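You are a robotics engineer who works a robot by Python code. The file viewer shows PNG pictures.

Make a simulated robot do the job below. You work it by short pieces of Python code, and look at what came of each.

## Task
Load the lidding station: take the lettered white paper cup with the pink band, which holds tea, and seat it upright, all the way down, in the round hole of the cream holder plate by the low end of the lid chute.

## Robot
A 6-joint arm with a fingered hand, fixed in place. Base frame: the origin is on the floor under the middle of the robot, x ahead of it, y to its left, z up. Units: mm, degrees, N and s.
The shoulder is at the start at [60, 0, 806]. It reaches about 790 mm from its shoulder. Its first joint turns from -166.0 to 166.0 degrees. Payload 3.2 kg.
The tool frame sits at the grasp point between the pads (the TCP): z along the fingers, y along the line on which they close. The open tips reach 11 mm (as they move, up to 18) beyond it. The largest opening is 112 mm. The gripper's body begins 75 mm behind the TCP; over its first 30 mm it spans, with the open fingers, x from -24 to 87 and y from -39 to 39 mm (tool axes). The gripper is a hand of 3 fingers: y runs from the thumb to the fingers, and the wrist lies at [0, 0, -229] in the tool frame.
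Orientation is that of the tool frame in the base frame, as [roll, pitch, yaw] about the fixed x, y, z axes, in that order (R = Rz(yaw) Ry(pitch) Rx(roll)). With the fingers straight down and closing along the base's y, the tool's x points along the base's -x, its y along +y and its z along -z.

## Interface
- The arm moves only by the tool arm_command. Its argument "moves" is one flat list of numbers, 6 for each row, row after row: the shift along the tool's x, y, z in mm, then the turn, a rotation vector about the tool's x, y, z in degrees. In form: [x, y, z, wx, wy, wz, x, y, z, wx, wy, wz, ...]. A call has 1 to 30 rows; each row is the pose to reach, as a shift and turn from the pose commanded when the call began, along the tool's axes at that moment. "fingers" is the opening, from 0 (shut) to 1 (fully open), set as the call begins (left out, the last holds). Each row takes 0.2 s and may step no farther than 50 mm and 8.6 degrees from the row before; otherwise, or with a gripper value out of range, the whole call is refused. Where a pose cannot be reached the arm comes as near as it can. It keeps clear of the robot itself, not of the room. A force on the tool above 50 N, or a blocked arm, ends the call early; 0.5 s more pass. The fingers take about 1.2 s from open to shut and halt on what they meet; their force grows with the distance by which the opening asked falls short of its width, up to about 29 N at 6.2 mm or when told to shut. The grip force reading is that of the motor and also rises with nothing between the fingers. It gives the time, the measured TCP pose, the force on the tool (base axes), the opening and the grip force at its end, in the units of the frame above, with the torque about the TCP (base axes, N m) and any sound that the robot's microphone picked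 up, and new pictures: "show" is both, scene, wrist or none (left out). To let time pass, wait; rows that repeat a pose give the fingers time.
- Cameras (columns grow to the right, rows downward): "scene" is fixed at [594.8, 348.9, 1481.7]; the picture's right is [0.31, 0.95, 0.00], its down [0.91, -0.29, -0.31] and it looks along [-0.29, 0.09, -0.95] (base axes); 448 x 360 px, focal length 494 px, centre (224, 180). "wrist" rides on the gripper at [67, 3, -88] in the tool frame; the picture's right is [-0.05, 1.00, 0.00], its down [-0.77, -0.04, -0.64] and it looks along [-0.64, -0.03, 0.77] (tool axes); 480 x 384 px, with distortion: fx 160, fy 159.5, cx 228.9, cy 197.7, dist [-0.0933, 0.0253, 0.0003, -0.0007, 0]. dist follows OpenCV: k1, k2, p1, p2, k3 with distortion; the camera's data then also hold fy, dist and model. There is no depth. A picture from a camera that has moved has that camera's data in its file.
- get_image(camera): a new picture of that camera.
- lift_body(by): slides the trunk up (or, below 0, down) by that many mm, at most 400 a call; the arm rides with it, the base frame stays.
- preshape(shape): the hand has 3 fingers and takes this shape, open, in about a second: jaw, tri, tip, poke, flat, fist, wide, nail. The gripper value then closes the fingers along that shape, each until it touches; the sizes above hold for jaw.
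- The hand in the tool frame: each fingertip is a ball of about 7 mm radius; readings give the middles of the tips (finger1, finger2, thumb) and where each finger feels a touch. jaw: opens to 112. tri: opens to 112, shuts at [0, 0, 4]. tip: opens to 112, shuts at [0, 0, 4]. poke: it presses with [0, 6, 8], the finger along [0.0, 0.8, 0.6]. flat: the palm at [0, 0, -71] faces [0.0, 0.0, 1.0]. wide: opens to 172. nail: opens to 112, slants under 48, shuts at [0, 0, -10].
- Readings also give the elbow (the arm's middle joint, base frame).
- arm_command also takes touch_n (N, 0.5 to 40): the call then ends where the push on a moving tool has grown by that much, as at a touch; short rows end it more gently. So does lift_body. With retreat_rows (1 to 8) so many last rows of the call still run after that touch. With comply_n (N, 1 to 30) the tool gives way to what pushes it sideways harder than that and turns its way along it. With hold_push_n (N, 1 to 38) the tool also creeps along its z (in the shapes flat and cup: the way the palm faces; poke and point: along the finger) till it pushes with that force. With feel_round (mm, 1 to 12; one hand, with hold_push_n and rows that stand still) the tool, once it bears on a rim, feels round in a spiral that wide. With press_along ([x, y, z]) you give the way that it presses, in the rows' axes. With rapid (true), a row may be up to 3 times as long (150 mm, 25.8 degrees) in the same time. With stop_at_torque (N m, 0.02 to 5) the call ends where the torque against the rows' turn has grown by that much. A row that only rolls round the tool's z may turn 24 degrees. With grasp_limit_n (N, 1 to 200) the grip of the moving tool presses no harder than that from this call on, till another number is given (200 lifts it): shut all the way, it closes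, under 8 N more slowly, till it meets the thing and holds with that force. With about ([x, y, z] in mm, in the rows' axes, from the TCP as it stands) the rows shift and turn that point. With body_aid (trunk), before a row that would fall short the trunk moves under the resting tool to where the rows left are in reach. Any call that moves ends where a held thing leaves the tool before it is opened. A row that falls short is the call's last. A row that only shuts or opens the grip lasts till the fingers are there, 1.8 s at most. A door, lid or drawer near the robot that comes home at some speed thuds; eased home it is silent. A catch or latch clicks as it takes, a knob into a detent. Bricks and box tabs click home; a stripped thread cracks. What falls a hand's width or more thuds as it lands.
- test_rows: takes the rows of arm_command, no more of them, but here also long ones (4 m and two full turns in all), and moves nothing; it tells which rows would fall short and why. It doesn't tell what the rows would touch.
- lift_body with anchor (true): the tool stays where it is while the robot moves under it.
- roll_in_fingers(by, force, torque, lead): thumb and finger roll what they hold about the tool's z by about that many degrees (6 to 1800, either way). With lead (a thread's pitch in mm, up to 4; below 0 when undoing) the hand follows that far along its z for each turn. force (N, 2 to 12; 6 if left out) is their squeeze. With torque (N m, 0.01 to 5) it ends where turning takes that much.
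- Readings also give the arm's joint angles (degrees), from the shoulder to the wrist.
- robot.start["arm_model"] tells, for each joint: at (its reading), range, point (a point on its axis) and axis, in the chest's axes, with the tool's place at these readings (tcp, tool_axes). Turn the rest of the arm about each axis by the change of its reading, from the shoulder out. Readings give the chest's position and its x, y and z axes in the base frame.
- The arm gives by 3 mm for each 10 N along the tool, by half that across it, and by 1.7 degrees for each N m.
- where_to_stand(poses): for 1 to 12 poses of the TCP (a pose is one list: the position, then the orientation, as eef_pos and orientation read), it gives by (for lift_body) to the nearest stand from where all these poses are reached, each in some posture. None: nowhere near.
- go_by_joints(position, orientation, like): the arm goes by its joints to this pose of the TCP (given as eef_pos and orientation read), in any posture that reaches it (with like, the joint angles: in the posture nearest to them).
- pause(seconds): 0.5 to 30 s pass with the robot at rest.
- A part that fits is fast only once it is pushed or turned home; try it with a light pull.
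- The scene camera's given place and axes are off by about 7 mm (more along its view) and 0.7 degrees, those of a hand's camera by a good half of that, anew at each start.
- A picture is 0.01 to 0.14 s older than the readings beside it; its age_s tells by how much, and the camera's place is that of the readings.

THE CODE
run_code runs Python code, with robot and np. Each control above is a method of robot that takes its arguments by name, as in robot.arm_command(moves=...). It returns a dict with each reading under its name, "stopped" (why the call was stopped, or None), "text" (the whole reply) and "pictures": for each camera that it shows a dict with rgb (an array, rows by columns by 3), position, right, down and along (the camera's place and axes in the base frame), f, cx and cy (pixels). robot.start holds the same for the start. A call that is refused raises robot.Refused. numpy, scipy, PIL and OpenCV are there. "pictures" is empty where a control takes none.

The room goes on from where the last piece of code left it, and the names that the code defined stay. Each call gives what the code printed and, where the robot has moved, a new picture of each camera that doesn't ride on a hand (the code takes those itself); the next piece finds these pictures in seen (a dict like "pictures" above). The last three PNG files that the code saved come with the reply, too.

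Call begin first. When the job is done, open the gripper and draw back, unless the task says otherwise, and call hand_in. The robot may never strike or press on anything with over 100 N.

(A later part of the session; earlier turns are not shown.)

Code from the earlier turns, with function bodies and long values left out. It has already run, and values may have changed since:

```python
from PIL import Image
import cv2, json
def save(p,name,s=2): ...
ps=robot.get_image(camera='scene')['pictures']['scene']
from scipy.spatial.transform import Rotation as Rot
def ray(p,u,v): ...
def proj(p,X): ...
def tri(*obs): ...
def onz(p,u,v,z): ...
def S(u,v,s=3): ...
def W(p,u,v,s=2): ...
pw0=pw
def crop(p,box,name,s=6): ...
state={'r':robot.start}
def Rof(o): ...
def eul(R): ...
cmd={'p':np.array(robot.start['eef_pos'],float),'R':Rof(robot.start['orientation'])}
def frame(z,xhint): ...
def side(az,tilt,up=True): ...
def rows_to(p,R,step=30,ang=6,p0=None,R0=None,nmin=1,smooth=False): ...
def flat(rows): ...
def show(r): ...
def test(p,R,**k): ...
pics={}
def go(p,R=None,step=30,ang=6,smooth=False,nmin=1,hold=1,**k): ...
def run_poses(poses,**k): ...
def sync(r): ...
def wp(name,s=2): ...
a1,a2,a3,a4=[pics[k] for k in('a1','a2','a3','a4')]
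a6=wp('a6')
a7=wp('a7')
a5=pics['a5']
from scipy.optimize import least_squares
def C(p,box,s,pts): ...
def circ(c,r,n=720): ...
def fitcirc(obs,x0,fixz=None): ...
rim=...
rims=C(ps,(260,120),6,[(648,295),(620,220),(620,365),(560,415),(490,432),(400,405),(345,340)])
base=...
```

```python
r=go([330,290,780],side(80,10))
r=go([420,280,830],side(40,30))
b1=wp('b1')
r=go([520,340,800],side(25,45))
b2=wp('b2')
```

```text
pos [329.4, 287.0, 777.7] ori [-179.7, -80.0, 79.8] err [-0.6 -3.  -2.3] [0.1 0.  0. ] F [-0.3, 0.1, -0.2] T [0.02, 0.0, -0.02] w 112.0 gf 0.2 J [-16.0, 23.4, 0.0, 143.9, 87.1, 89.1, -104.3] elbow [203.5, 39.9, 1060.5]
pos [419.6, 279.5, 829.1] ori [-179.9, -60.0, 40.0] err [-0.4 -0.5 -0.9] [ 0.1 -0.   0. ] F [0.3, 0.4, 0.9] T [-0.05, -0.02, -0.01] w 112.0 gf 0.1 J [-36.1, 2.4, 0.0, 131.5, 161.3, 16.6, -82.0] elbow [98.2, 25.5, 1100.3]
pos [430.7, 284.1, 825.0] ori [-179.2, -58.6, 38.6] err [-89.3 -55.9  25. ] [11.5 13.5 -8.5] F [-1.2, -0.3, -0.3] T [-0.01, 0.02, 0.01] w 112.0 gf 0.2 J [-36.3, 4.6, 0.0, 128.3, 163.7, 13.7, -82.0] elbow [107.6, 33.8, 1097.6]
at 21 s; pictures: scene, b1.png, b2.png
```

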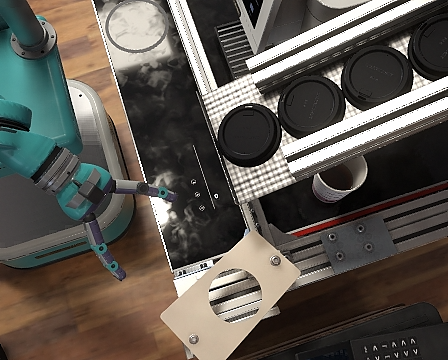

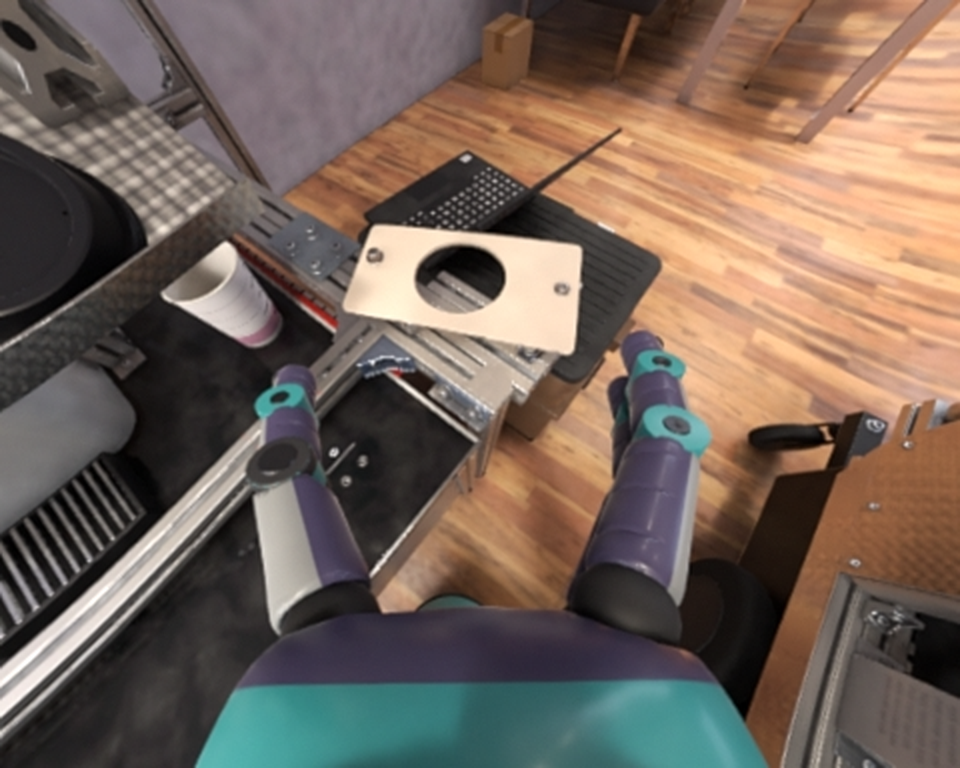

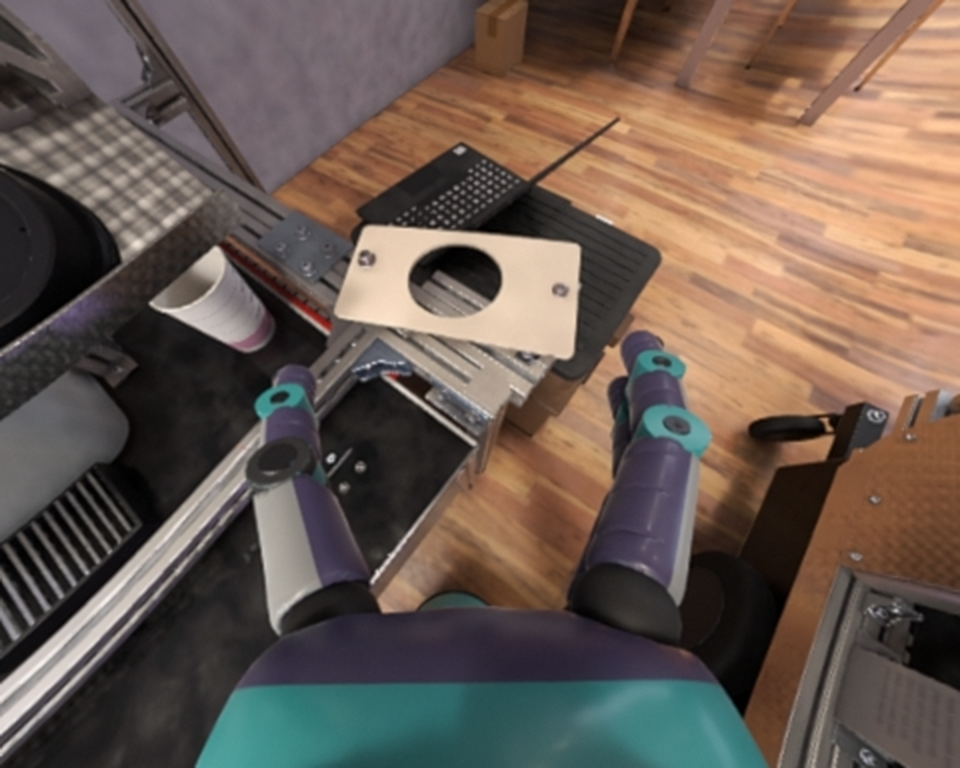

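```python
print(state['r']['text'])
sync(state['r'])
def platemask(p):
    a=p['rgb'].astype(float)
    return a
crop(b2,(160,100,300,200),'c1.png',7)
crop(ps,(150,220,310,360),'c2.png',6)
crop(a1,(240,70,340,180),'c3.png',8)
```

```text
clock: 21.2
eef_pos: [430.7, 284.1, 825.0]
orientation: [-179.2, -58.6, 38.6]
wrist_force: [-1.2, -0.3, -0.3]
ft_torque: [-0.01, 0.02, 0.01]
grip_width: 112.0
grip_force: 0.2
shape: jaw
fingertips: [[10.4, 62.7, 4.9], [-10.3, 61.6, 5.3], [-0.8, -64.9, 3.5]]
joint angles: [-36.3, 4.6, 0.0, 128.3, 163.7, 13.7, -82.0]
elbow: [107.6, 33.8, 1097.6]
out of reach, approached as far as the arm can: row 1 (row 1: joint 4 at its end (1 is at the shoulder); short by 12.0 mm and 2.0 degrees)
joints allow a turn about the tool's z of: [250.0, -90.0]
trunk travel left (down, up): [-289.0, 301.0]
chest position: [0.2, -0.8, 805.5]
chest axes: [[1.0, 0.0, 0.0002], [0.0, 1.0, 0.0001], [-0.0002, -0.0001, 1.0]]
at 21 s; pictures: c1.png, c2.png, c3.png
```

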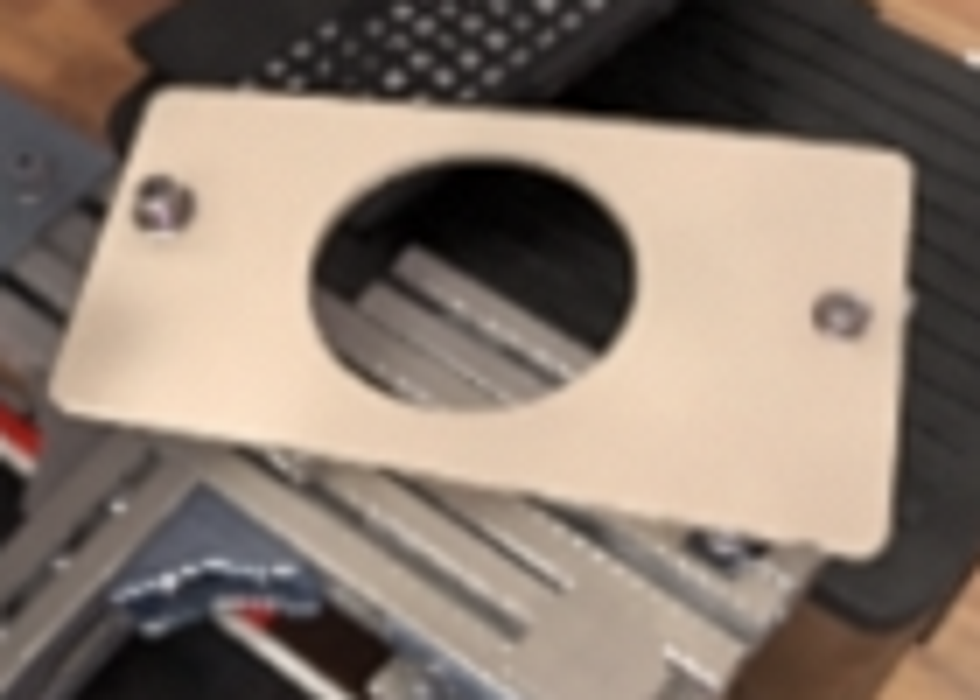

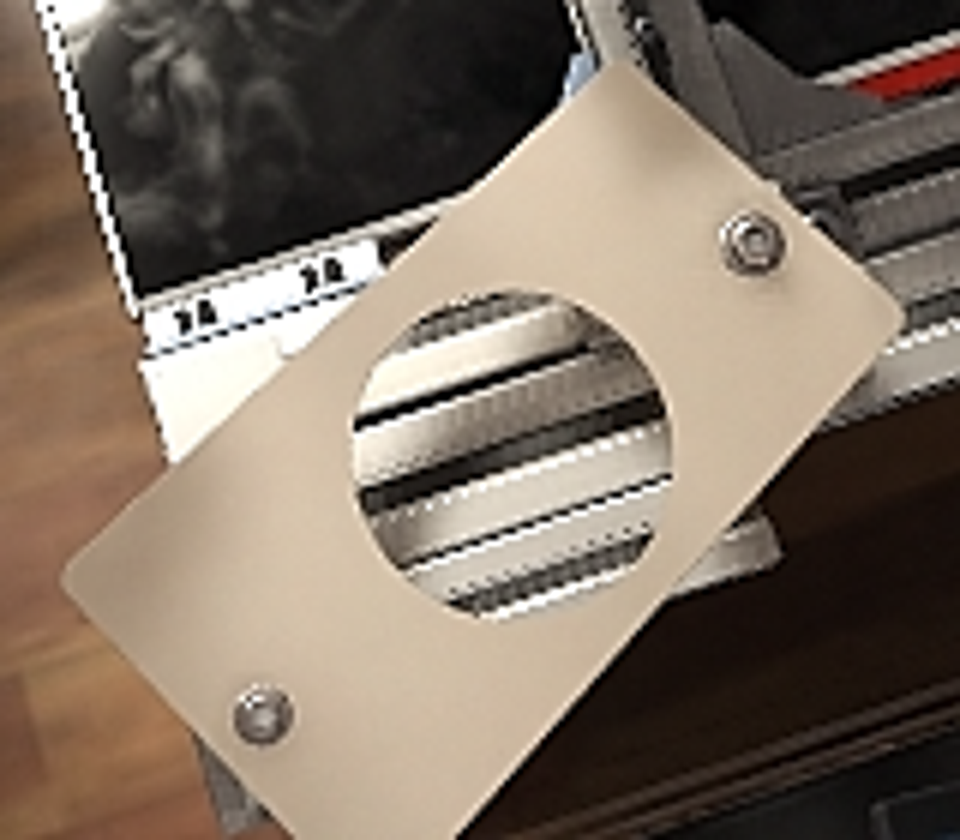

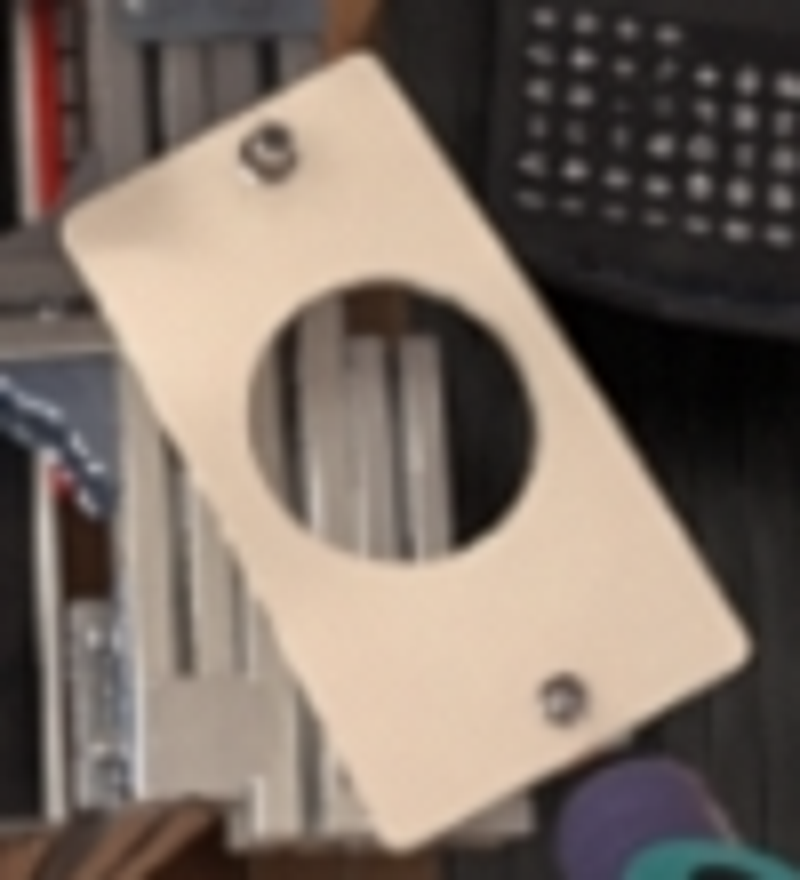

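```python
from scipy import ndimage as ndi
def hole_edges(p,c,r,n=48,band=5):
    # sub-pixel edge along radial lines: transition to plate colour
    a=p['rgb'].astype(float); out=[]
    for t in np.linspace(0,2*np.pi,n,endpoint=False):
        rs=np.linspace(r-band,r+band,81)
        X=np.stack([c[0]+rs*np.cos(t),c[1]+rs*np.sin(t),np.full(81,c[2])],1); q=proj(p,X)
        col=np.stack([ndi.map_coordinates(a[...,k],[q[:,1],q[:,0]],order=1) for k in range(3)],1)
        ref=col[-8:].mean(0); inn=col[:8].mean(0)
        if np.linalg.norm(ref-inn)<70 or ref[0]-ref[2]<20: continue
        f=(col-inn)@(ref-inn)/((ref-inn)@(ref-inn))
        i=np.where(f<0.5)[0]
        if len(i)==0: continue
        out.append((p,*q[min(i[-1],80)]))
    return out
oS=C(ps,(150,220),6,[(350,450),(510,287),(673,450),(515,622),(395,340),(625,335),(400,575),(630,570)])
oA=C(a1,(240,70),8,[(248,410),(385,275),(540,430),(405,563),(290,315),(500,330),(295,520),(500,522)])
oB=C(b2,(160,100),7,[(308,295),(490,150),(638,275),(450,411),(365,190),(595,185),(350,375),(580,375)])
h,f=fitcirc(oS+oA+oB,[535,385,710,40]);print(h,f)
for nm,p in [('S',ps),('pw0',pw0),('a1',a1),('a2',a2),('b1',b1),('b2',b2),('a6',a6)]:
    e=hole_edges(p,h[:3],h[3],band=8)
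    if len(e)>15:
        x,f=fitcirc(e,h,fixz=h[2]);print(nm,len(e),x,np.abs(f).mean())
e=hole_edges(a1,h[:3],h[3],band=8)+hole_edges(b1,h[:3],h[3],band=8)+hole_edges(b2,h[:3],h[3],band=8)
x,f=fitcirc(e,h);print(x,np.abs(f).mean())
print('rail end under',tri(C(a1,(240,70),8,[(437,337)])[0],C(b2,(160,100),7,[(412,245)])[0],C(ps,(150,220),6,[(780,555)])[0]))
print('rail end under2',tri(C(a1,(240,70),8,[(384,337)])[0],C(b2,(160,100),7,[(377,283)])[0]))
print('slot end',tri(C(a1,(240,70),8,[(183,675)])[0],C(b2,(160,100),7,[(520,632)])[0]))
```

```text
[539.3 383.8 705.   41.1] [-0.2  1.5  0.5 -0.5  0.5  1.4 -0.7 -0.  -1.  -0.1  0.6  0.4 -0.9 -0.
 -0.3  0.6 -0.8 -0.5  0.4 -0.3 -1.3  0.4 -0.4 -0. ]
S 30 [537.5 384.7 697.4  38.8] 1.5602615350440698
pw0 40 [541.4 385.8 705.   40.1] 0.19584551570241798
a1 47 [540.2 382.2 705.   40.2] 0.21580661944712373
a2 48 [541.  385.4 705.   40.1] 0.16307671126529133
b1 48 [539.7 382.1 705.   39.8] 0.23397968669767522
b2 48 [538.7 382.3 705.   39.8] 0.25552893811752236
a6 36 [539.7 388.8 705.   38.5] 0.7904064065396184
[541.3 384.  701.6  40.5] 0.27232891808186266
rail end under (array([583.9, 448.6, 629.8]), array([2.1, 0.6, 2.5]))
rail end under2 (array([572.1, 455.2, 616.8]), array([0.4, 0.4]))
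slot end (array([493. , 333.5, 631.3]), array([0.8, 0.8]))
at 21 s; pictures: none, as the robot has not moved
```

```python
am=robot.start['arm_model']
AT=np.array(am['at']);PT=np.array(am['point']);AX=np.array(am['axis']);RG=np.array(am['range'])
def fk(q,chest):
    R=np.eye(3);t=np.zeros(3);pts=[]
    for i in range(7):
        pts.append(R@PT[i]+t+chest)
        if i==2: continue
        Ri=Rot.from_rotvec(AX[i]/np.linalg.norm(AX[i])*np.radians(q[i]-AT[i])).as_matrix()
        t=R@(PT[i]-Ri@PT[i])+t;R=R@Ri
    return R@np.array(am['tcp'])+t+chest,R@np.array(am['tool_axes']).T,np.array(pts)
r=state['r'];print(fk(r['joint angles'],np.array(r['chest position']))[:2],r['eef_pos'],Rof(r['orientation']))
def ik(p,R,q0,cz):
    ch=np.array([0,-.7,cz]);idx=[0,1,3,4,5,6]
    def res(x):
        q=np.zeros(7);q[idx]=x;P,Q,_=fk(q,ch)
        return np.r_[P-p,200*Rot.from_matrix(R.T@Q).as_rotvec(),1e-3*(x-np.array(q0)[idx])]
    s=least_squares(res,np.array(q0,float)[idx]);q=np.zeros(7);q[idx]=s.x
    return q,np.linalg.norm(s.fun[:6]),fk(q,ch)[2]
print('screen top R',tri(W(a2,277,197),W(a1,222,92)) )
print('screen bottom R',tri(W(a2,305,312),W(a1,222,92),W(a5,262,236),W(a6,246,224),W(a7,278,210)))
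print('screen top R (scene)',tri(W(a2,277,197),S(770,160)))
print('head back R',tri(W(a6,275,212),W(a7,305,200),W(a5,278,222)))
print('left rail end top',tri(W(a5,250,45),W(a2,317,237),S(738,182)))
print('left rail end bottom',tri(W(a5,285,115),W(a2,330,255)))
print('lip top L',tri(W(a5,234,165),W(a2,309,311),W(a1,243,129)))
crop(a2,(40,70,260,200),'c1.png',5)
crop(a5,(60,0,300,150),'c2.png',5)
```

```text
(array([430.6, 284.1, 825.7]), array([[ 0.4,  0.6,  0.7],
       [ 0.3, -0.8,  0.5],
       [ 0.9, -0. , -0.5]])) [430.7, 284.1, 825.0] [[ 0.4  0.6  0.7]
 [ 0.3 -0.8  0.5]
 [ 0.9 -0.  -0.5]]
screen top R (array([347.4, 292.9, 980.4]), array([8.4, 8.4]))
screen bottom R (array([177. , 543.7, 758.3]), array([2.8, 4.3, 3.4, 0.7, 2.2]))
screen top R (scene) (array([253. , 493. , 923.9]), array([18., 18.]))
head back R (array([177.2, 592.6, 757.1]), array([2.5, 1.6, 0.9]))
left rail end top (array([261.5, 489. , 889.5]), array([1.3, 1.1, 2.2]))
left rail end bottom (array([257.5, 517. , 855.3]), array([0.2, 0.2]))
lip top L (array([262.1, 414.3, 846. ]), array([1.6, 1.2, 0.6]))
at 21 s; pictures: c1.png, c2.png
```

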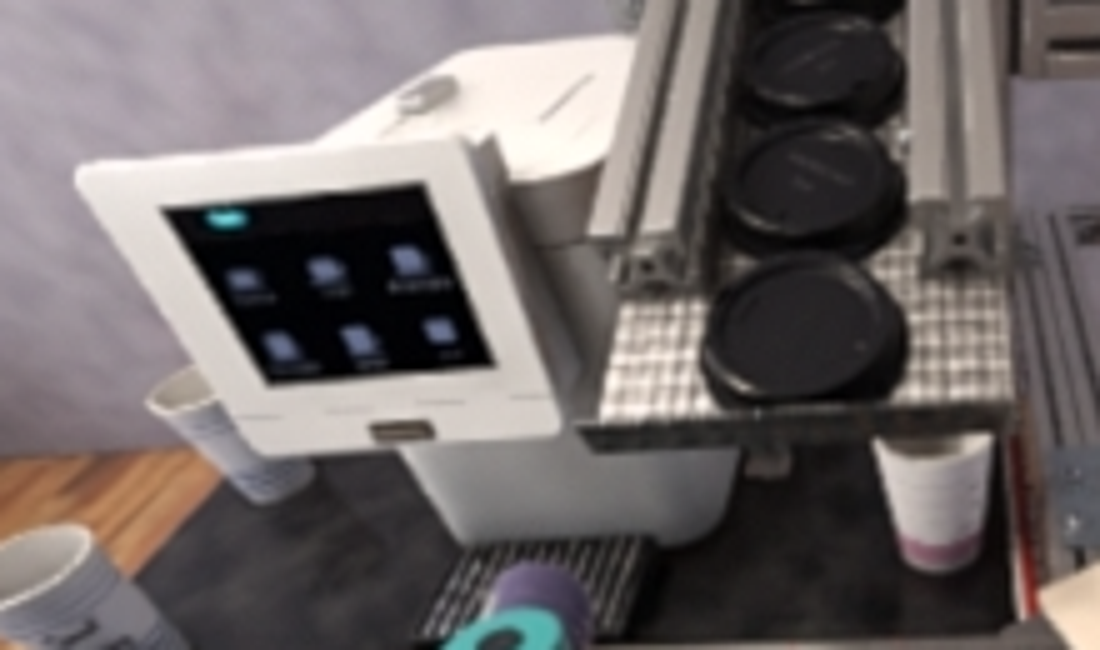

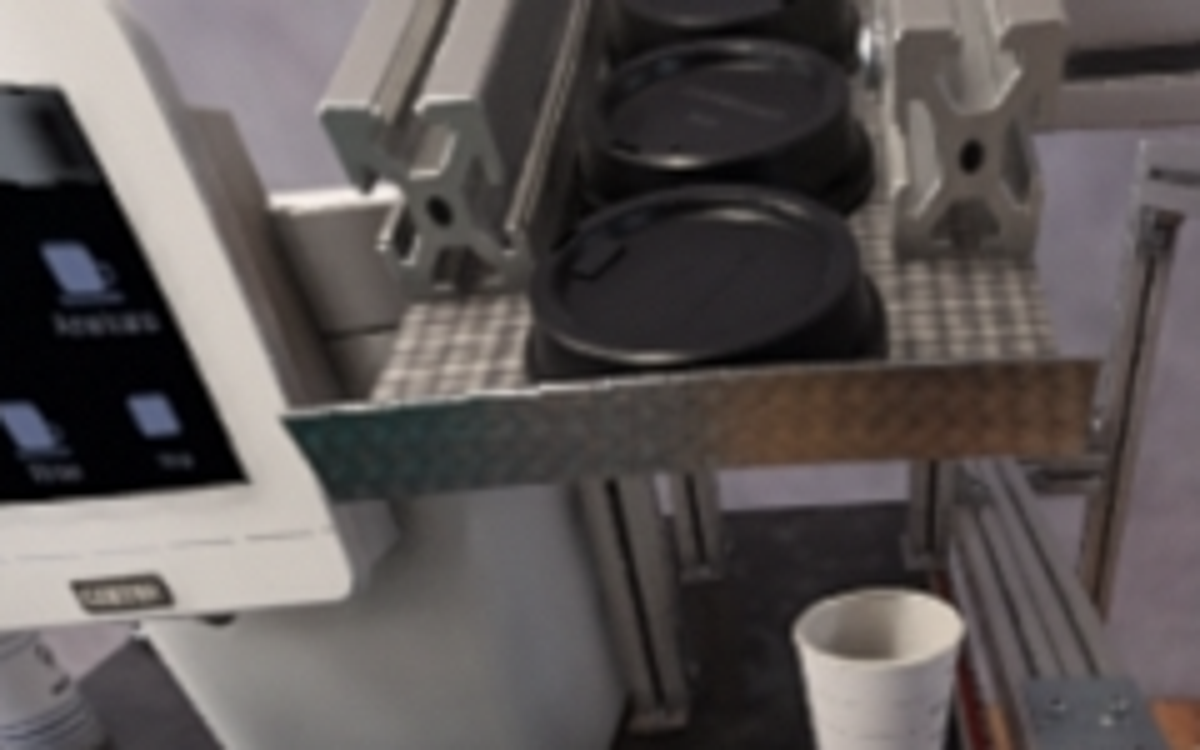

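```python
r=go([400,260,880],side(80,20))
r=go([420,280,1080],side(80,10))
Rp=side(75,0)@Rot.from_euler('z',-90,degrees=True).as_matrix()
print(Rp)
test([470,420,1130],Rp)
Rq=side(75,0)@Rot.from_euler('z',90,degrees=True).as_matrix()
test([470,420,1130],Rq)
```

```text
pos [401.0, 259.0, 881.8] ori [-179.3, -69.6, 79.3] err [ 1.  -1.   1.8] [ 0.  -0.4  0.2] F [-0.5, 0.2, -0.2] T [-0.02, -0.02, 0.0] w 112.0 gf 0.0 J [-9.1, 8.8, 0.0, 118.4, 63.3, 74.1, -52.7] elbow [138.5, 12.6, 1092.6]
pos [420.1, 280.9, 1084.0] ori [-178.2, -79.6, 78.2] err [0.1 0.9 4. ] [ 0.  -0.4  0.3] F [0.3, -0.1, 0.1] T [0.02, 0.02, 0.01] w 112.0 gf 0.0 J [-10.5, 6.0, 0.0, 85.4, 55.9, 82.5, -21.0] elbow [123.2, 13.1, 1096.8]
[[-1.   0.   0.3]
 [ 0.3 -0.   1. ]
 [ 0.   1.   0. ]]
every row is in reach
fingertips at the last pose, as now bent (base frame): [[464.0, 428.0, 1194.0], [483.0, 423.0, 1194.0], [473.0, 424.0, 1068.0]]
every row is in reach
fingertips at the last pose, as now bent (base frame): [[483.0, 422.0, 1070.0], [463.0, 428.0, 1070.0], [473.0, 424.0, 1196.0]]
at 25 s; pictures: scene
```

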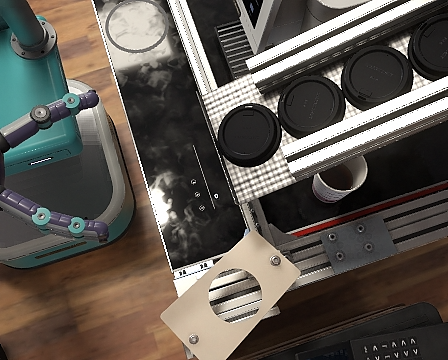

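```python
def sp(name,s=3):
    p=robot.get_image(camera='scene')['pictures']['scene'];pics[name]=p;save(p,name+'.png',s);return p
r=go([470,420,1110],side(75,0),fingers=0.75,hold=3)
h1=sp('h1',2);rh1=r;print(r['fingertips'])
r=go([470,420,1110],Rp,hold=2)
h2=sp('h2',2);rh2=r
def tool2base(r,X): return np.array(r['eef_pos'])+np.atleast_2d(X)@Rof(r['orientation']).T
def overlay(p,r,name,plane,s=3):
    im=cv2.resize(p['rgb'],None,fx=s,fy=s,interpolation=cv2.INTER_CUBIC).copy()
    for a in range(-100,101,20):
        for b in range(-200,21,20):
            X=[a,0,b] if plane=='xz' else [0,a,b]
            q=(proj(p,tool2base(r,X))[0]+.5)*s-.5
            cv2.circle(im,(int(q[0]),int(q[1])),5 if (a==0 and b==0) else 2,(255,0,0) if (a%100 and b%100) else (255,255,0),-1)
    Image.fromarray(im).save(name)
overlay(h1,rh1,'h1.png','yz');overlay(h2,rh2,'h2.png','xz')
```

```text
pos [470.9, 419.1, 1111.2] ori [-133.3, -89.6, 28.2] err [ 0.9 -0.9  1.2] [-0.1 -0.3  0.3] F [-0.1, -0.4, 0.8] T [-0.01, 0.0, -0.01] w 81.8 gf 0.2 J [-29.5, 22.6, 0.0, 64.6, 72.9, 52.8, -9.5] elbow [188.7, 69.0, 1065.3]
[[10.2, 47.9, 3.8], [-10.5, 48.0, 4.1], [0.3, -49.4, 4.3]]
pos [471.8, 420.2, 1111.3] ori [90.2, -0.1, 164.8] err [1.8 0.2 1.3] [ 0.2 -0.2  0.1] F [-0.5, 0.2, -0.1] T [0.02, -0.01, -0.02] w 81.8 gf 0.1 J [-29.6, 22.6, 0.0, 64.8, 73.2, 52.8, -100.0] elbow [185.8, 72.2, 1065.5]
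at 30 s; pictures: scene, h1.png, h2.png
```

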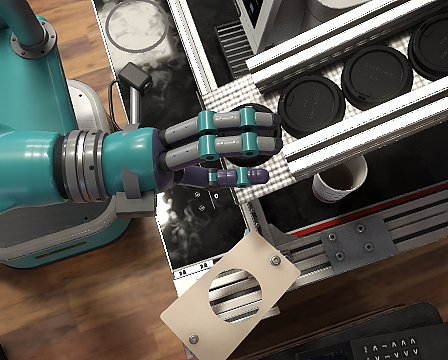

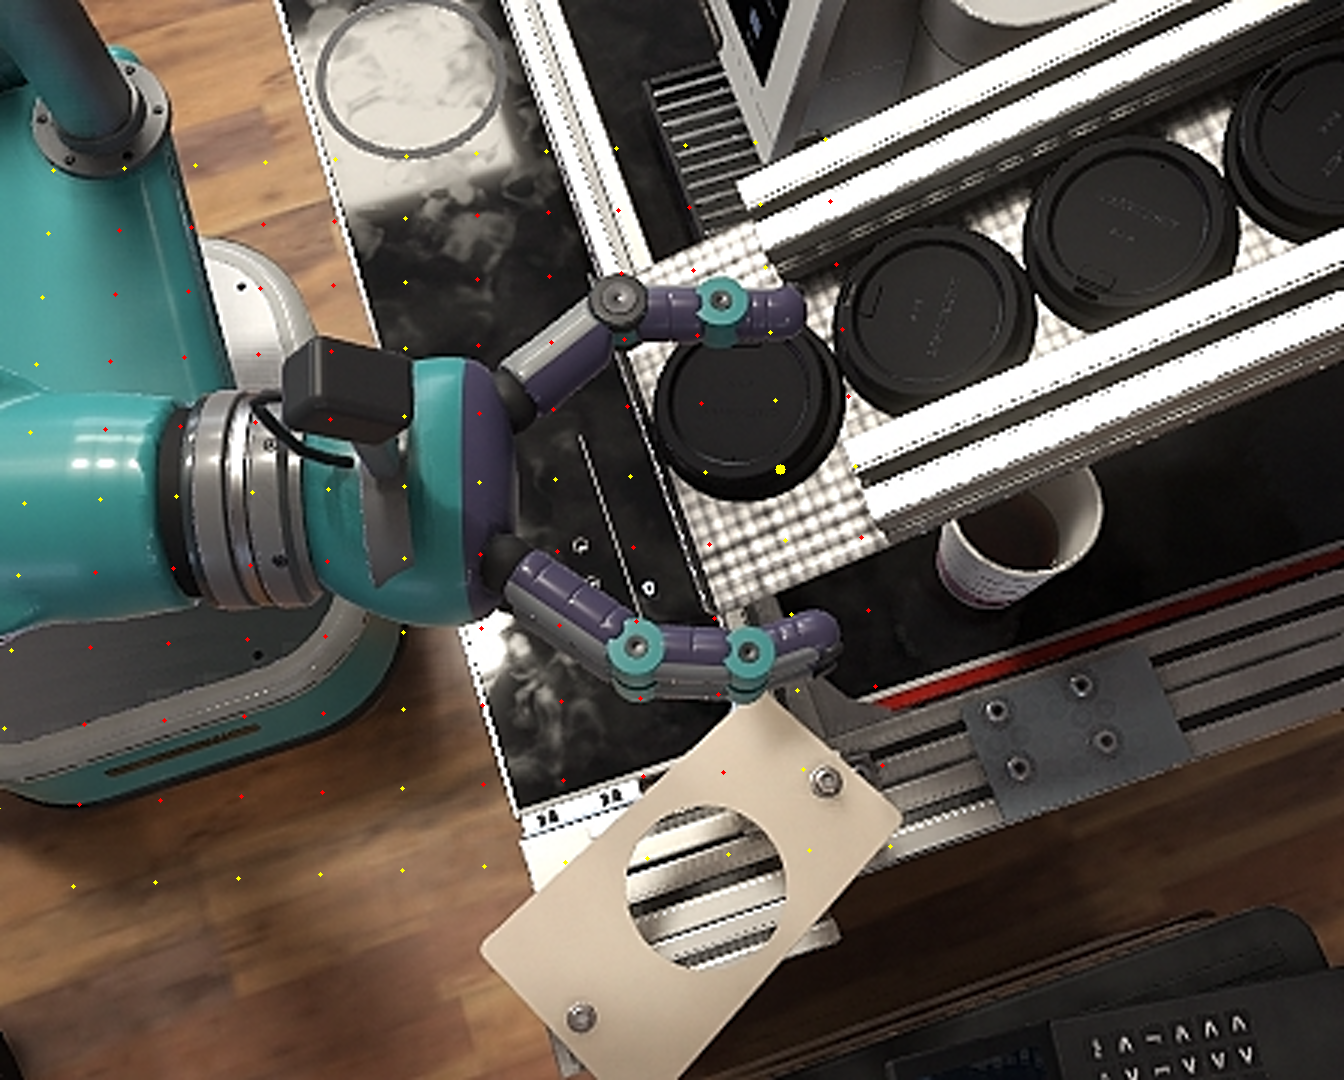

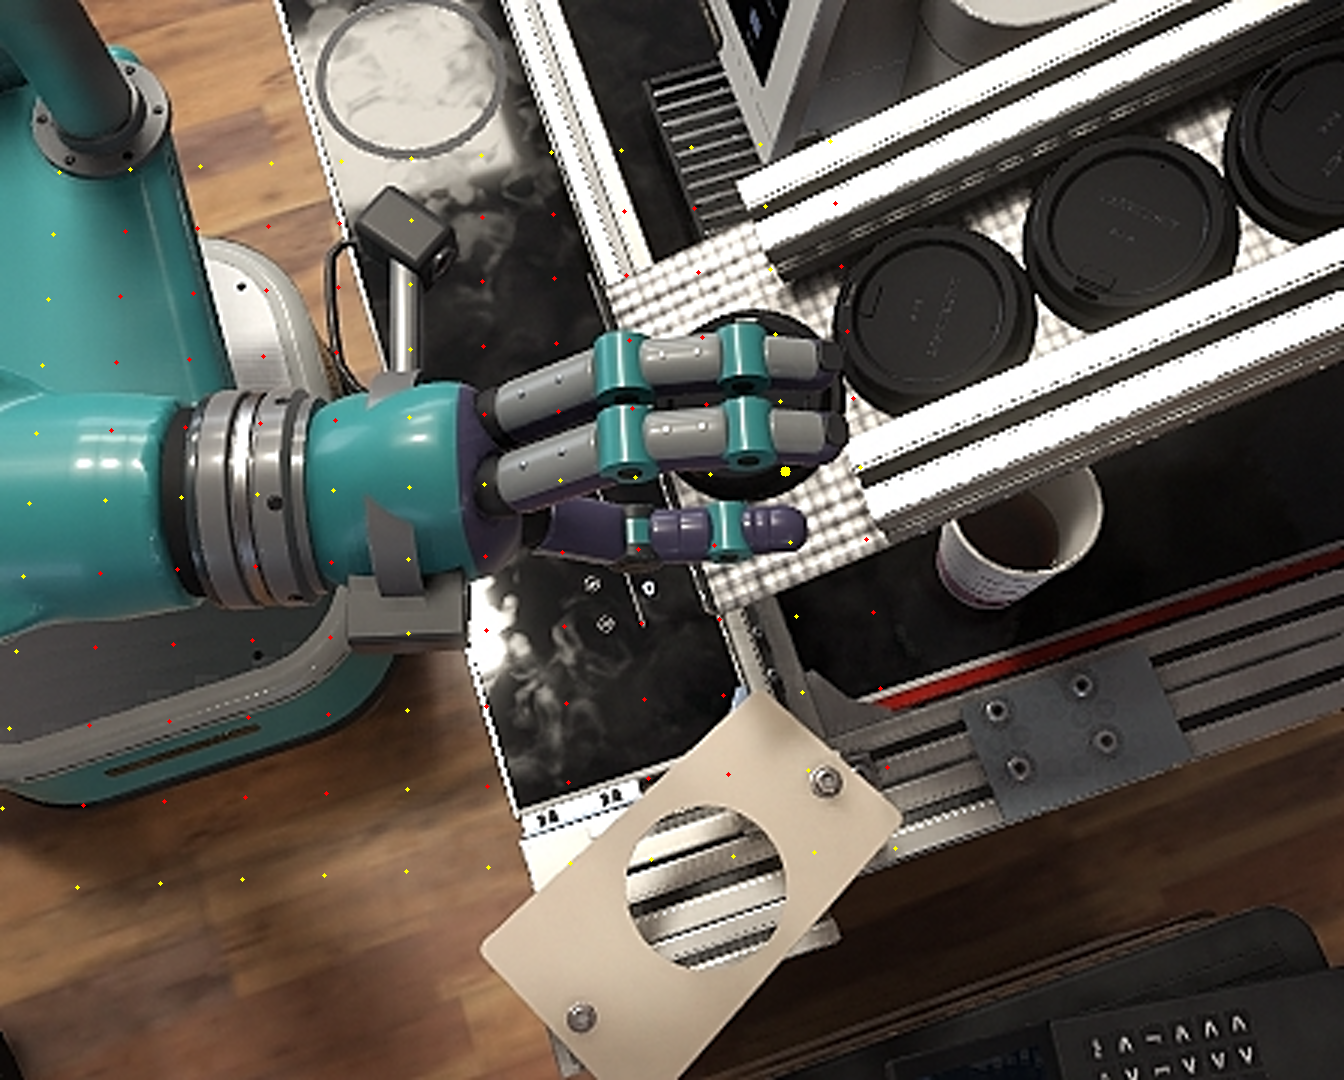

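```python
way=[([240,330,745],60),([300,470,735],60),([325,510,700],60),([393,622,679],60),([265,535,690],60),([265,535,740],60),([255,350,745],60),([330,290,830],55),([540,384,830],50),([540,384,724],50)]
for cz in (806,900,700):
  for q0 in ([-50,30,0,120,160,30,-90],[-50,30,0,120,-20,-30,90]):
    print('cz',cz);q=np.array(q0,float)
    for p,az in way:
        q,e,pts=ik(np.array(p,float),side(az,10),q,cz);print(p,az,q,round(e,2),pts[3],pts[5])
```

```text
cz 806
[240, 330, 745] 60 [ -63.6   29.4    0.   163.   146.5  112.9 -126.3] 0.0 [ 137.6  155.7 1047.1] [127.3 134.9 784.7]
[300, 470, 735] 60 [ -65.2   37.6    0.   128.3  163.6   77.9 -113.4] 0.0 [ 146.9  187.3 1019.8] [187.3 274.9 774.7]
[325, 510, 700] 60 [ -64.2   47.8    0.   115.2  163.9   74.3 -112.1] 0.0 [165.1 217.  979.7] [212.3 314.9 739.7]
[393, 622, 679] 60 [ -62.7   66.3    0.    72.8  172.4   45.5 -104.7] 0.0 [190.3 252.  894. ] [280.3 426.9 718.7]
[265, 535, 690] 60 [ -74.8   49.8    0.   114.   174.9   76.  -115.9] 0.0 [124.8 238.2 971.2] [152.3 339.9 729.7]
[265, 535, 740] 60 [ -74.8   41.     0.   116.   178.7   67.9 -115.4] 0.0 [ 117.5  211.2 1007. ] [152.3 339.9 779.7]
[255, 350, 745] 60 [ -62.1   29.1    0.   157.7  149.   105.  -122.8] 0.0 [ 141.   152.4 1048.1] [142.3 154.9 784.7]
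[330, 290, 830] 55 [ -37.1    2.8    0.   155.5  140.1   69.9 -101.6] 0.0 [  98.4   28.2 1099.8] [200.8 105.4 869.7]
[540, 384, 830] 50 [-32.4  33.4   0.  102.7 139.9  45.4 -82.3] 0.0 [ 221.4  101.4 1034.4] [395.2 211.4 869.7]
[540, 384, 724] 50 [-32.4  48.2   0.  103.5 141.3  62.4 -96.5] 0.0 [265.5 129.3 977.8] [395.2 211.4 763.7]
cz 806
[240, 330, 745] 60 [ -63.7   29.4    0.   163.1   40.6 -112.9  127.8] 0.0 [ 137.5  155.6 1047.2] [127.3 134.9 784.7]
[300, 470, 735] 60 [-65.2  37.5   0.  128.4  27.7 -77.9 110.6] 0.0 [ 146.8  187.2 1019.9] [187.3 274.9 774.7]
[325, 510, 700] 60 [-64.3  47.8   0.  115.3  25.5 -74.3 109.4] 0.0 [165.1 217.  979.7] [212.3 314.9 739.7]
[393, 622, 679] 60 [-62.8  66.3   0.   72.8  16.2 -45.6  99. ] 0.0 [190.2 252.  894. ] [280.3 426.9 718.7]
[265, 535, 690] 60 [-74.9  49.8   0.  114.1  37.6 -76.  106.8] 0.0 [124.7 238.2 971.2] [152.3 339.9 729.7]
[265, 535, 740] 60 [-74.9  41.    0.  116.   36.  -67.9 101.8] 0.0 [ 117.4  211.2 1007. ] [152.3 339.9 779.7]
[255, 350, 745] 60 [ -62.2   29.     0.   157.7   35.2 -105.   123.3] 0.0 [ 140.9  152.3 1048.2] [142.3 154.9 784.7]
[330, 290, 830] 55 [-37.1   2.7   0.  155.5  -1.3 -69.9 116.9] 0.0 [  98.4   28.1 1099.9] [200.8 105.4 869.7]
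[540, 384, 830] 50 [-32.4  33.4   0.  102.7 -16.4 -45.5 121.3] 0.0 [ 221.4  101.3 1034.4] [395.2 211.4 869.7]
[540, 384, 724] 50 [-32.4  48.2   0.  103.5  -5.  -62.4 117.2] 0.0 [265.4 129.2 977.8] [395.2 211.4 763.7]
cz 900
[240, 330, 745] 60 [ -63.6   60.     0.   154.8  119.3  153.3 -152.3] 0.0 [ 181.3  243.9 1018.4] [127.3 134.9 784.7]
[300, 470, 735] 60 [ -65.2   56.4    0.   122.5  156.8   94.5 -118.5] 0.0 [ 171.2  239.9 1035.3] [187.3 274.9 774.7]
[325, 510, 700] 60 [ -64.2   65.     0.   107.4  159.4   86.  -115.6] 0.0 [182.7 253.5 994.2] [212.3 314.9 739.7]
[393, 622, 679] 60 [ -62.7   82.     0.    61.2  170.7   50.4 -105.6] 0.0 [196.3 263.7 907.7] [280.3 426.9 718.7]
[265, 535, 690] 60 [ -74.8   67.     0.   105.5  170.1   86.5 -117.2] 0.0 [134.7 274.7 984.4] [152.3 339.9 729.7]
[265, 535, 740] 60 [ -74.8   57.8    0.   110.9  172.3   81.7 -116.5] 0.0 [ 130.2  258.1 1029.2] [152.3 339.9 779.7]
[255, 350, 745] 60 [ -62.2   57.1    0.   150.4  130.3  137.3 -140.9] 0.0 [ 184.7  235.1 1032. ] [142.3 154.9 784.7]
[330, 290, 830] 55 [ -37.1   32.     0.   157.4  127.8  107.9 -127.4] 0.0 [ 207.9  110.9 1133. ] [200.8 105.4 869.7]
[540, 384, 830] 50 [-32.4  46.4   0.  103.8 141.4  60.7 -95.3] 0.0 [ 260.6  126.2 1079.6] [395.2 211.4 869.7]
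[540, 384, 724] 50 [ -32.3   63.8    0.    97.3  139.9   73.2 -104. ] 0.0 [ 296.9  149.2 1000.1] [395.2 211.4 763.7]
cz 900
[240, 330, 745] 60 [ -63.7   60.     0.   154.9   68.6 -153.3  156.9] 0.0 [ 181.2  244.  1018.4] [127.3 134.9 784.7]
[300, 470, 735] 60 [-65.2  56.4   0.  122.6  33.7 -94.5 118.3] 0.0 [ 171.1  239.9 1035.4] [187.3 274.9 774.7]
[325, 510, 700] 60 [-64.3  65.    0.  107.4  29.4 -86.1 114.4] 0.0 [182.7 253.5 994.2] [212.3 314.9 739.7]
[393, 622, 679] 60 [-62.8  82.    0.   61.3  17.2 -50.4 100.8] 0.0 [196.3 263.7 907.8] [280.3 426.9 718.7]
[265, 535, 690] 60 [-74.9  67.    0.  105.6  40.5 -86.5 113.2] 0.0 [134.6 274.7 984.4] [152.3 339.9 729.7]
[265, 535, 740] 60 [-74.9  57.8   0.  110.9  39.1 -81.7 110.3] 0.0 [ 130.1  258.1 1029.2] [152.3 339.9 779.7]
[255, 350, 745] 60 [ -62.2   57.1    0.   150.4   54.2 -137.3  143. ] 0.0 [ 184.6  235.1 1032.1] [142.3 154.9 784.7]
[330, 290, 830] 55 [ -37.1   32.     0.   157.4   16.9 -107.9  121.6] 0.0 [ 207.9  110.9 1133. ] [200.8 105.4 869.7]
[540, 384, 830] 50 [-32.4  46.4   0.  103.9  -6.  -60.7 117.3] 0.0 [ 260.6  126.2 1079.6] [395.2 211.4 869.7]
[540, 384, 724] 50 [-32.4  63.8   0.   97.4   0.7 -73.2 116.7] 0.0 [ 296.9  149.2 1000.1] [395.2 211.4 763.7]
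cz 700
[240, 330, 745] 60 [ -63.6   -7.2    0.   158.6  168.4   60.1 -108.4] 0.0 [ 58.5  -4.  997.7] [127.3 134.9 784.7]
[300, 470, 735] 60 [ -65.2   18.6    0.   126.5  173.3   52.8 -108.1] 0.0 [113.  113.9 969.6] [187.3 274.9 774.7]
[325, 510, 700] 60 [ -64.2   30.2    0.   116.3  171.4   54.3 -107.6] 0.0 [137.4 159.4 938.7] [212.3 314.9 739.7]
[393, 622, 679] 60 [ -62.7   52.4    0.    75.9  177.3   32.8 -102.9] 0.0 [176.8 225.8 853.8] [280.3 426.9 718.7]
[265, 535, 690] 60 [ -74.8   32.     0.   115.9  184.1   57.5 -115.7] 0.0 [108.5 178.1 933. ] [152.3 339.9 729.7]
[265, 535, 740] 60 [ -74.8   24.9    0.   113.9  190.4   47.4 -117.4] 0.0 [100.7 149.2 954. ] [152.3 339.9 779.7]
[255, 350, 745] 60 [ -62.1   -2.7    0.   153.7  166.7   59.8 -107.4] 0.0 [ 69.5  17.  997.1] [142.3 154.9 784.7]
[330, 290, 830] 55 [-37.1 -17.6   0.  142.7 133.7  34.7 -68.6] 0.0 [ 14.7 -35.1 992.3] [200.8 105.4 869.7]
[540, 384, 830] 50 [-32.4  23.4   0.   93.6 125.2  27.5 -54.9] 0.0 [185.5  78.6 958.1] [395.2 211.4 869.7]
[540, 384, 724] 50 [-32.4  33.4   0.  102.7 139.9  45.4 -82.3] 0.0 [221.4 101.4 928.4] [395.2 211.4 763.7]
cz 700
[240, 330, 745] 60 [-63.6  -7.2   0.  158.6  20.7 -60.1 103.9] 0.0 [ 58.4  -4.1 997.7] [127.3 134.9 784.7]
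[300, 470, 735] 60 [-65.2  18.6   0.  126.5  21.2 -52.8  99.7] 0.0 [113.  113.9 969.6] [187.3 274.9 774.7]
[325, 510, 700] 60 [-64.3  30.2   0.  116.3  20.2 -54.3 101.2] 0.0 [137.3 159.4 938.8] [212.3 314.9 739.7]
[393, 622, 679] 60 [-62.8  52.4   0.   75.9  14.1 -32.9  93.8] 0.0 [176.7 225.8 853.8] [280.3 426.9 718.7]
[265, 535, 690] 60 [-74.9  32.    0.  115.9  34.8 -57.5  95. ] 0.0 [108.5 178.1 933. ] [152.3 339.9 729.7]
[265, 535, 740] 60 [-74.9  24.9   0.  113.9  35.1 -47.4  87.4] 0.0 [100.6 149.1 954. ] [152.3 339.9 779.7]
[255, 350, 745] 60 [-62.2  -2.7   0.  153.8  18.8 -59.8 104.7] 0.0 [ 69.5  17.  997.1] [142.3 154.9 784.7]
[330, 290, 830] 55 [-37.1 -17.6   0.  142.7 -28.5 -34.8 129.2] 0.0 [ 14.6 -35.2 992.3] [200.8 105.4 869.7]
[540, 384, 830] 50 [-32.3  23.4   0.   93.6 -40.7 -27.5 139. ] 0.0 [185.5  78.6 958.1] [395.2 211.4 869.7]
[540, 384, 724] 50 [-32.4  33.4   0.  102.7 -16.4 -45.5 121.3] 0.0 [221.4 101.3 928.4] [395.2 211.4 763.7]
at 30 s; pictures: none, as the robot has not moved
```

```python
r=go([470,400,1110],side(75,0))
r=go([500,200,1080],side(55,0))
print(r['chest position'])
Pf=np.array([540,120,1060.]);Rf=side(20,-5)
q,e,pts=ik(Pf,Rf,[-20,0,0,100,0,-20,120],806);print(q,e)
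q2,e,pts=ik(Pf,Rf,r['joint angles'],806);print(q2,e)
```

```text
pos [471.1, 399.0, 1112.1] ori [-78.9, -89.8, -26.1] err [ 1.1 -1.   2.1] [-0.   0.   0.2] F [-0.1, -0.6, -0.9] T [0.05, 0.0, -0.01] w 81.8 gf 0.1 J [-26.9, 20.2, 0.0, 68.6, 74.0, 56.0, -13.0] elbow [181.9, 60.2, 1071.8]
pos [503.6, 199.0, 1081.5] ori [-122.6, -89.8, -2.8] err [ 3.6 -1.   1.5] [-0.4 -0.1  0.2] F [0.6, 0.2, -0.8] T [0.0, 0.0, 0.04] w 81.8 gf 0.0 J [-2.4, 2.7, 0.0, 98.6, 81.8, 62.1, -30.8] elbow [109.0, 0.3, 1099.4]
[0.4, -0.7, 805.5]
[ -9.2  -4.    0.  115.3 -14.8 -32.9 120. ] 2.155977932301522e-05
[ -9.2  -3.9   0.  115.2 148.4  32.9 -76.8] 0.00013576630420289494
at 36 s; pictures: scene
```

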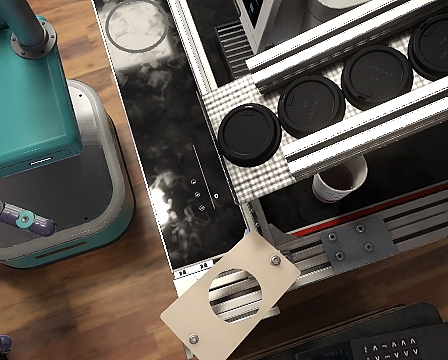

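```python
r=robot.go_by_joints(position=[float(x) for x in Pf],orientation=[float(x) for x in eul(Rf)],like=[float(x) for x in q])
print(r['text']);state['r']=r
cmd['p']=Pf.copy();cmd['R']=Rf.copy()
```

```text
clock: 38.8
eef_pos: [540.0, 119.1, 1061.4]
orientation: [0.4, -85.2, -160.3]
wrist_force: [0.5, -0.2, -0.8]
ft_torque: [-0.03, -0.01, 0.01]
grip_width: 81.9
grip_force: 0.0
shape: jaw
fingertips: [[10.0, 49.1, 3.5], [-9.2, 48.8, 3.9], [0.3, -49.4, 4.3]]
joint angles: [-8.8, -3.9, 0.0, 115.2, -15.8, -32.9, 120.9]
elbow: [74.0, 0.9, 1103.8]
trunk travel left (down, up): [-289.0, 301.0]
chest position: [0.3, -0.7, 805.5]
chest axes: [[1.0, 0.0, 0.0001], [0.0, 1.0, 0.0], [-0.0001, 0.0, 1.0]]
at 39 s; pictures: scene
```

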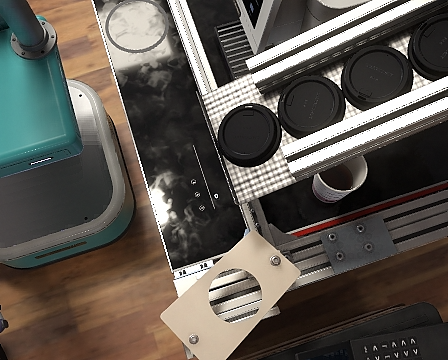

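```python
def check(path,cz=None,n=6):
    r=state['r'];q=np.array(r['joint angles']);cz=r['chest position'][2] if cz is None else cz
    P0,R0=cmd['p'],cmd['R']
    for P,R in path:
        P=np.array(P,float);w=Rot.from_matrix(R0.T@R).as_rotvec();qs=[]
        for t in np.linspace(0,1,n+1)[1:]:
            q,e,pts=ik(P0+(P-P0)*t,R0@Rot.from_rotvec(w*t).as_matrix(),q,cz);qs.append(np.r_[q,e])
        qs=np.array(qs);print(P,'min',qs.min(0),'max',qs.max(0));P0,R0=P,R
check([([540,200,900],side(35,0)),([520,310,830],side(50,10)),([540,384,830],side(50,10))])
r=go([540,200,900],side(35,0),fingers=1.0)
r=go([520,310,830],side(50,10))
b3=wp('b3')
r=go([540,384,830],side(50,10),hold=2)
b4=wp('b4')
```

```text
[540. 200. 900.] min [-13.4  -1.9   0.  118.3 -13.8 -63.6 120.9   0. ] max [ -9.9  15.2   0.  125.9  -9.7 -38.2 123.8   0. ]
[520. 310. 830.] min [-23.7  16.7   0.  117.  -21.3 -62.6 123.7   0. ] max [-15.2  25.7   0.  125.1 -11.3 -55.7 126.    0. ]
[540. 384. 830.] min [-32.4  26.9   0.  102.7 -20.3 -54.1 121.3   0. ] max [-25.3  33.3   0.  114.9 -16.5 -45.4 125.2   0. ]
pos [541.9, 199.7, 900.3] ori [48.3, -90.0, 166.5] err [ 1.9 -0.3  0.3] [-0.2 -0.  -0. ] F [0.9, -0.8, 0.4] T [0.0, 0.03, -0.01] w 112.1 gf 0.2 J [-13.2, 15.3, 0.0, 125.8, -9.7, -63.7, 123.7] elbow [169.2, 26.0, 1087.2]
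pos [519.9, 308.7, 831.1] ori [178.8, -80.0, 51.4] err [-0.1 -1.3  1.1] [ 0.2  0.  -0.2] F [-0.3, 0.1, -0.3] T [0.0, 0.01, -0.02] w 112.1 gf 0.0 J [-23.3, 25.5, 0.0, 117.2, -21.8, -55.9, 126.2] elbow [204.7, 59.7, 1057.0]
pos [540.2, 384.2, 831.9] ori [178.8, -80.0, 51.3] err [0.2 0.2 1.9] [ 0.1  0.  -0.2] F [-0.2, -0.2, 0.0] T [0.02, -0.05, 0.01] w 112.1 gf 0.1 J [-32.2, 33.2, 0.0, 102.6, -16.8, -45.3, 121.3] elbow [220.2, 101.6, 1036.8]
at 43 s; pictures: scene, b3.png, b4.png
```

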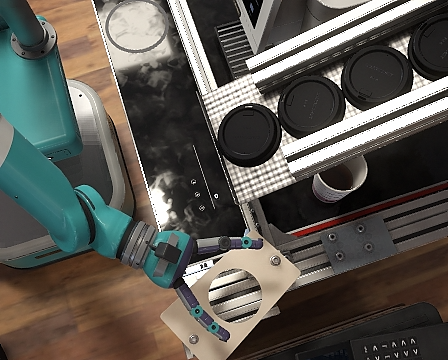

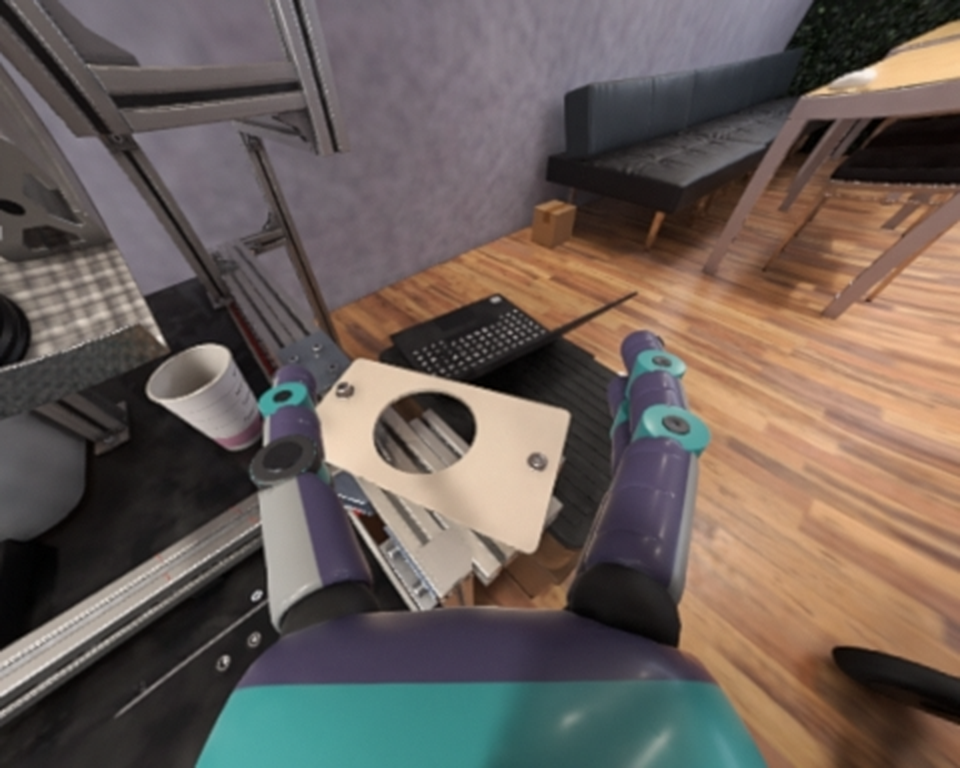

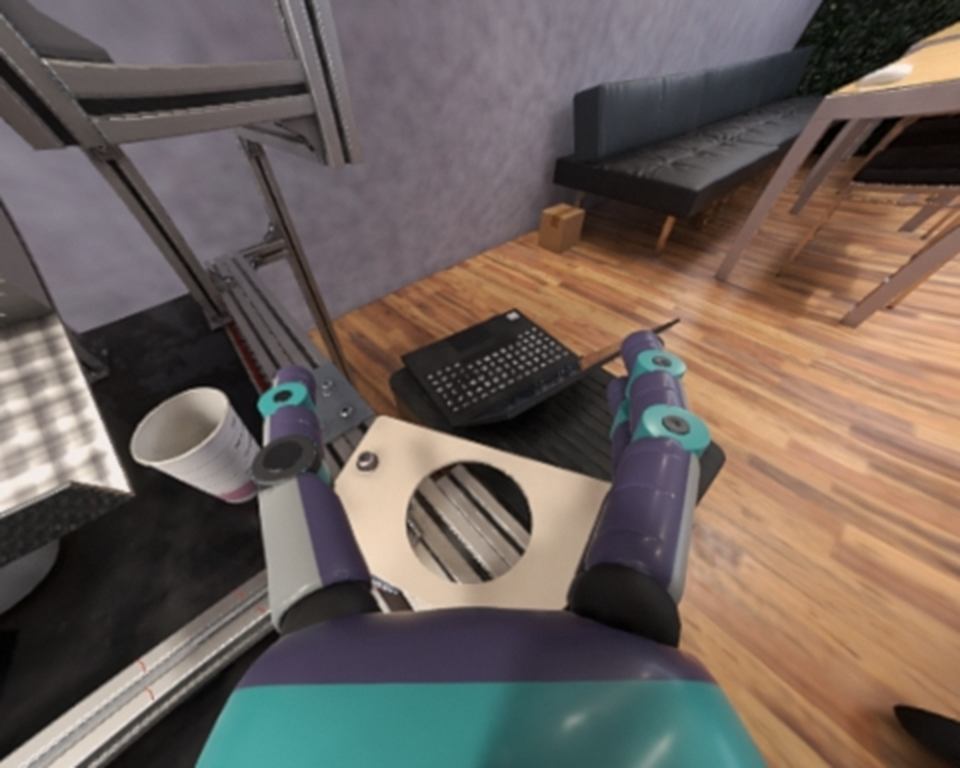

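```python
rec={}
def wp(name,s=2,sv=True):
    p=robot.get_image(camera='wrist')['pictures']['wrist'];pics[name]=p;rec[name]=state['r']
    if sv: save(p,name+'.png',s)
    return p
r=go([540,384,755],side(50,10),hold=2);b5=wp('b5')
r=go([495,330,755],side(50,10),hold=2);b6=wp('b6')
r=go([510,370,770],side(30,25),hold=2);b7=wp('b7')
```

```text
pos [540.8, 382.5, 755.4] ori [178.7, -80.1, 51.4] err [ 0.8 -1.5  0.4] [ 0.1  0.1 -0.2] F [-0.3, -0.1, -0.1] T [-0.02, 0.01, 0.01] w 112.1 gf 0.2 J [-32.2, 43.4, 0.0, 104.2, -7.8, -57.9, 117.7] elbow [251.7, 120.8, 1000.3]
pos [495.4, 330.2, 755.0] ori [178.7, -80.0, 51.4] err [0.4 0.2 0. ] [ 0.1  0.  -0.2] F [0.0, 0.0, 0.1] T [-0.01, 0.01, -0.02] w 112.1 gf 0.1 J [-28.5, 36.4, 0.0, 122.0, -5.1, -70.6, 118.2] elbow [236.5, 93.9, 1025.0]
pos [510.3, 370.3, 768.6] ori [-179.7, -64.8, 30.0] err [ 0.3  0.3 -1.4] [ 0.3 -0.2  0. ] F [0.5, 0.5, -0.8] T [-0.01, -0.01, -0.02] w 112.1 gf 0.1 J [-44.4, 31.3, 0.0, 107.7, 37.6, -30.3, 76.7] elbow [188.3, 128.3, 1041.5]
at 47 s; pictures: scene, b5.png, b6.png, b7.png
```

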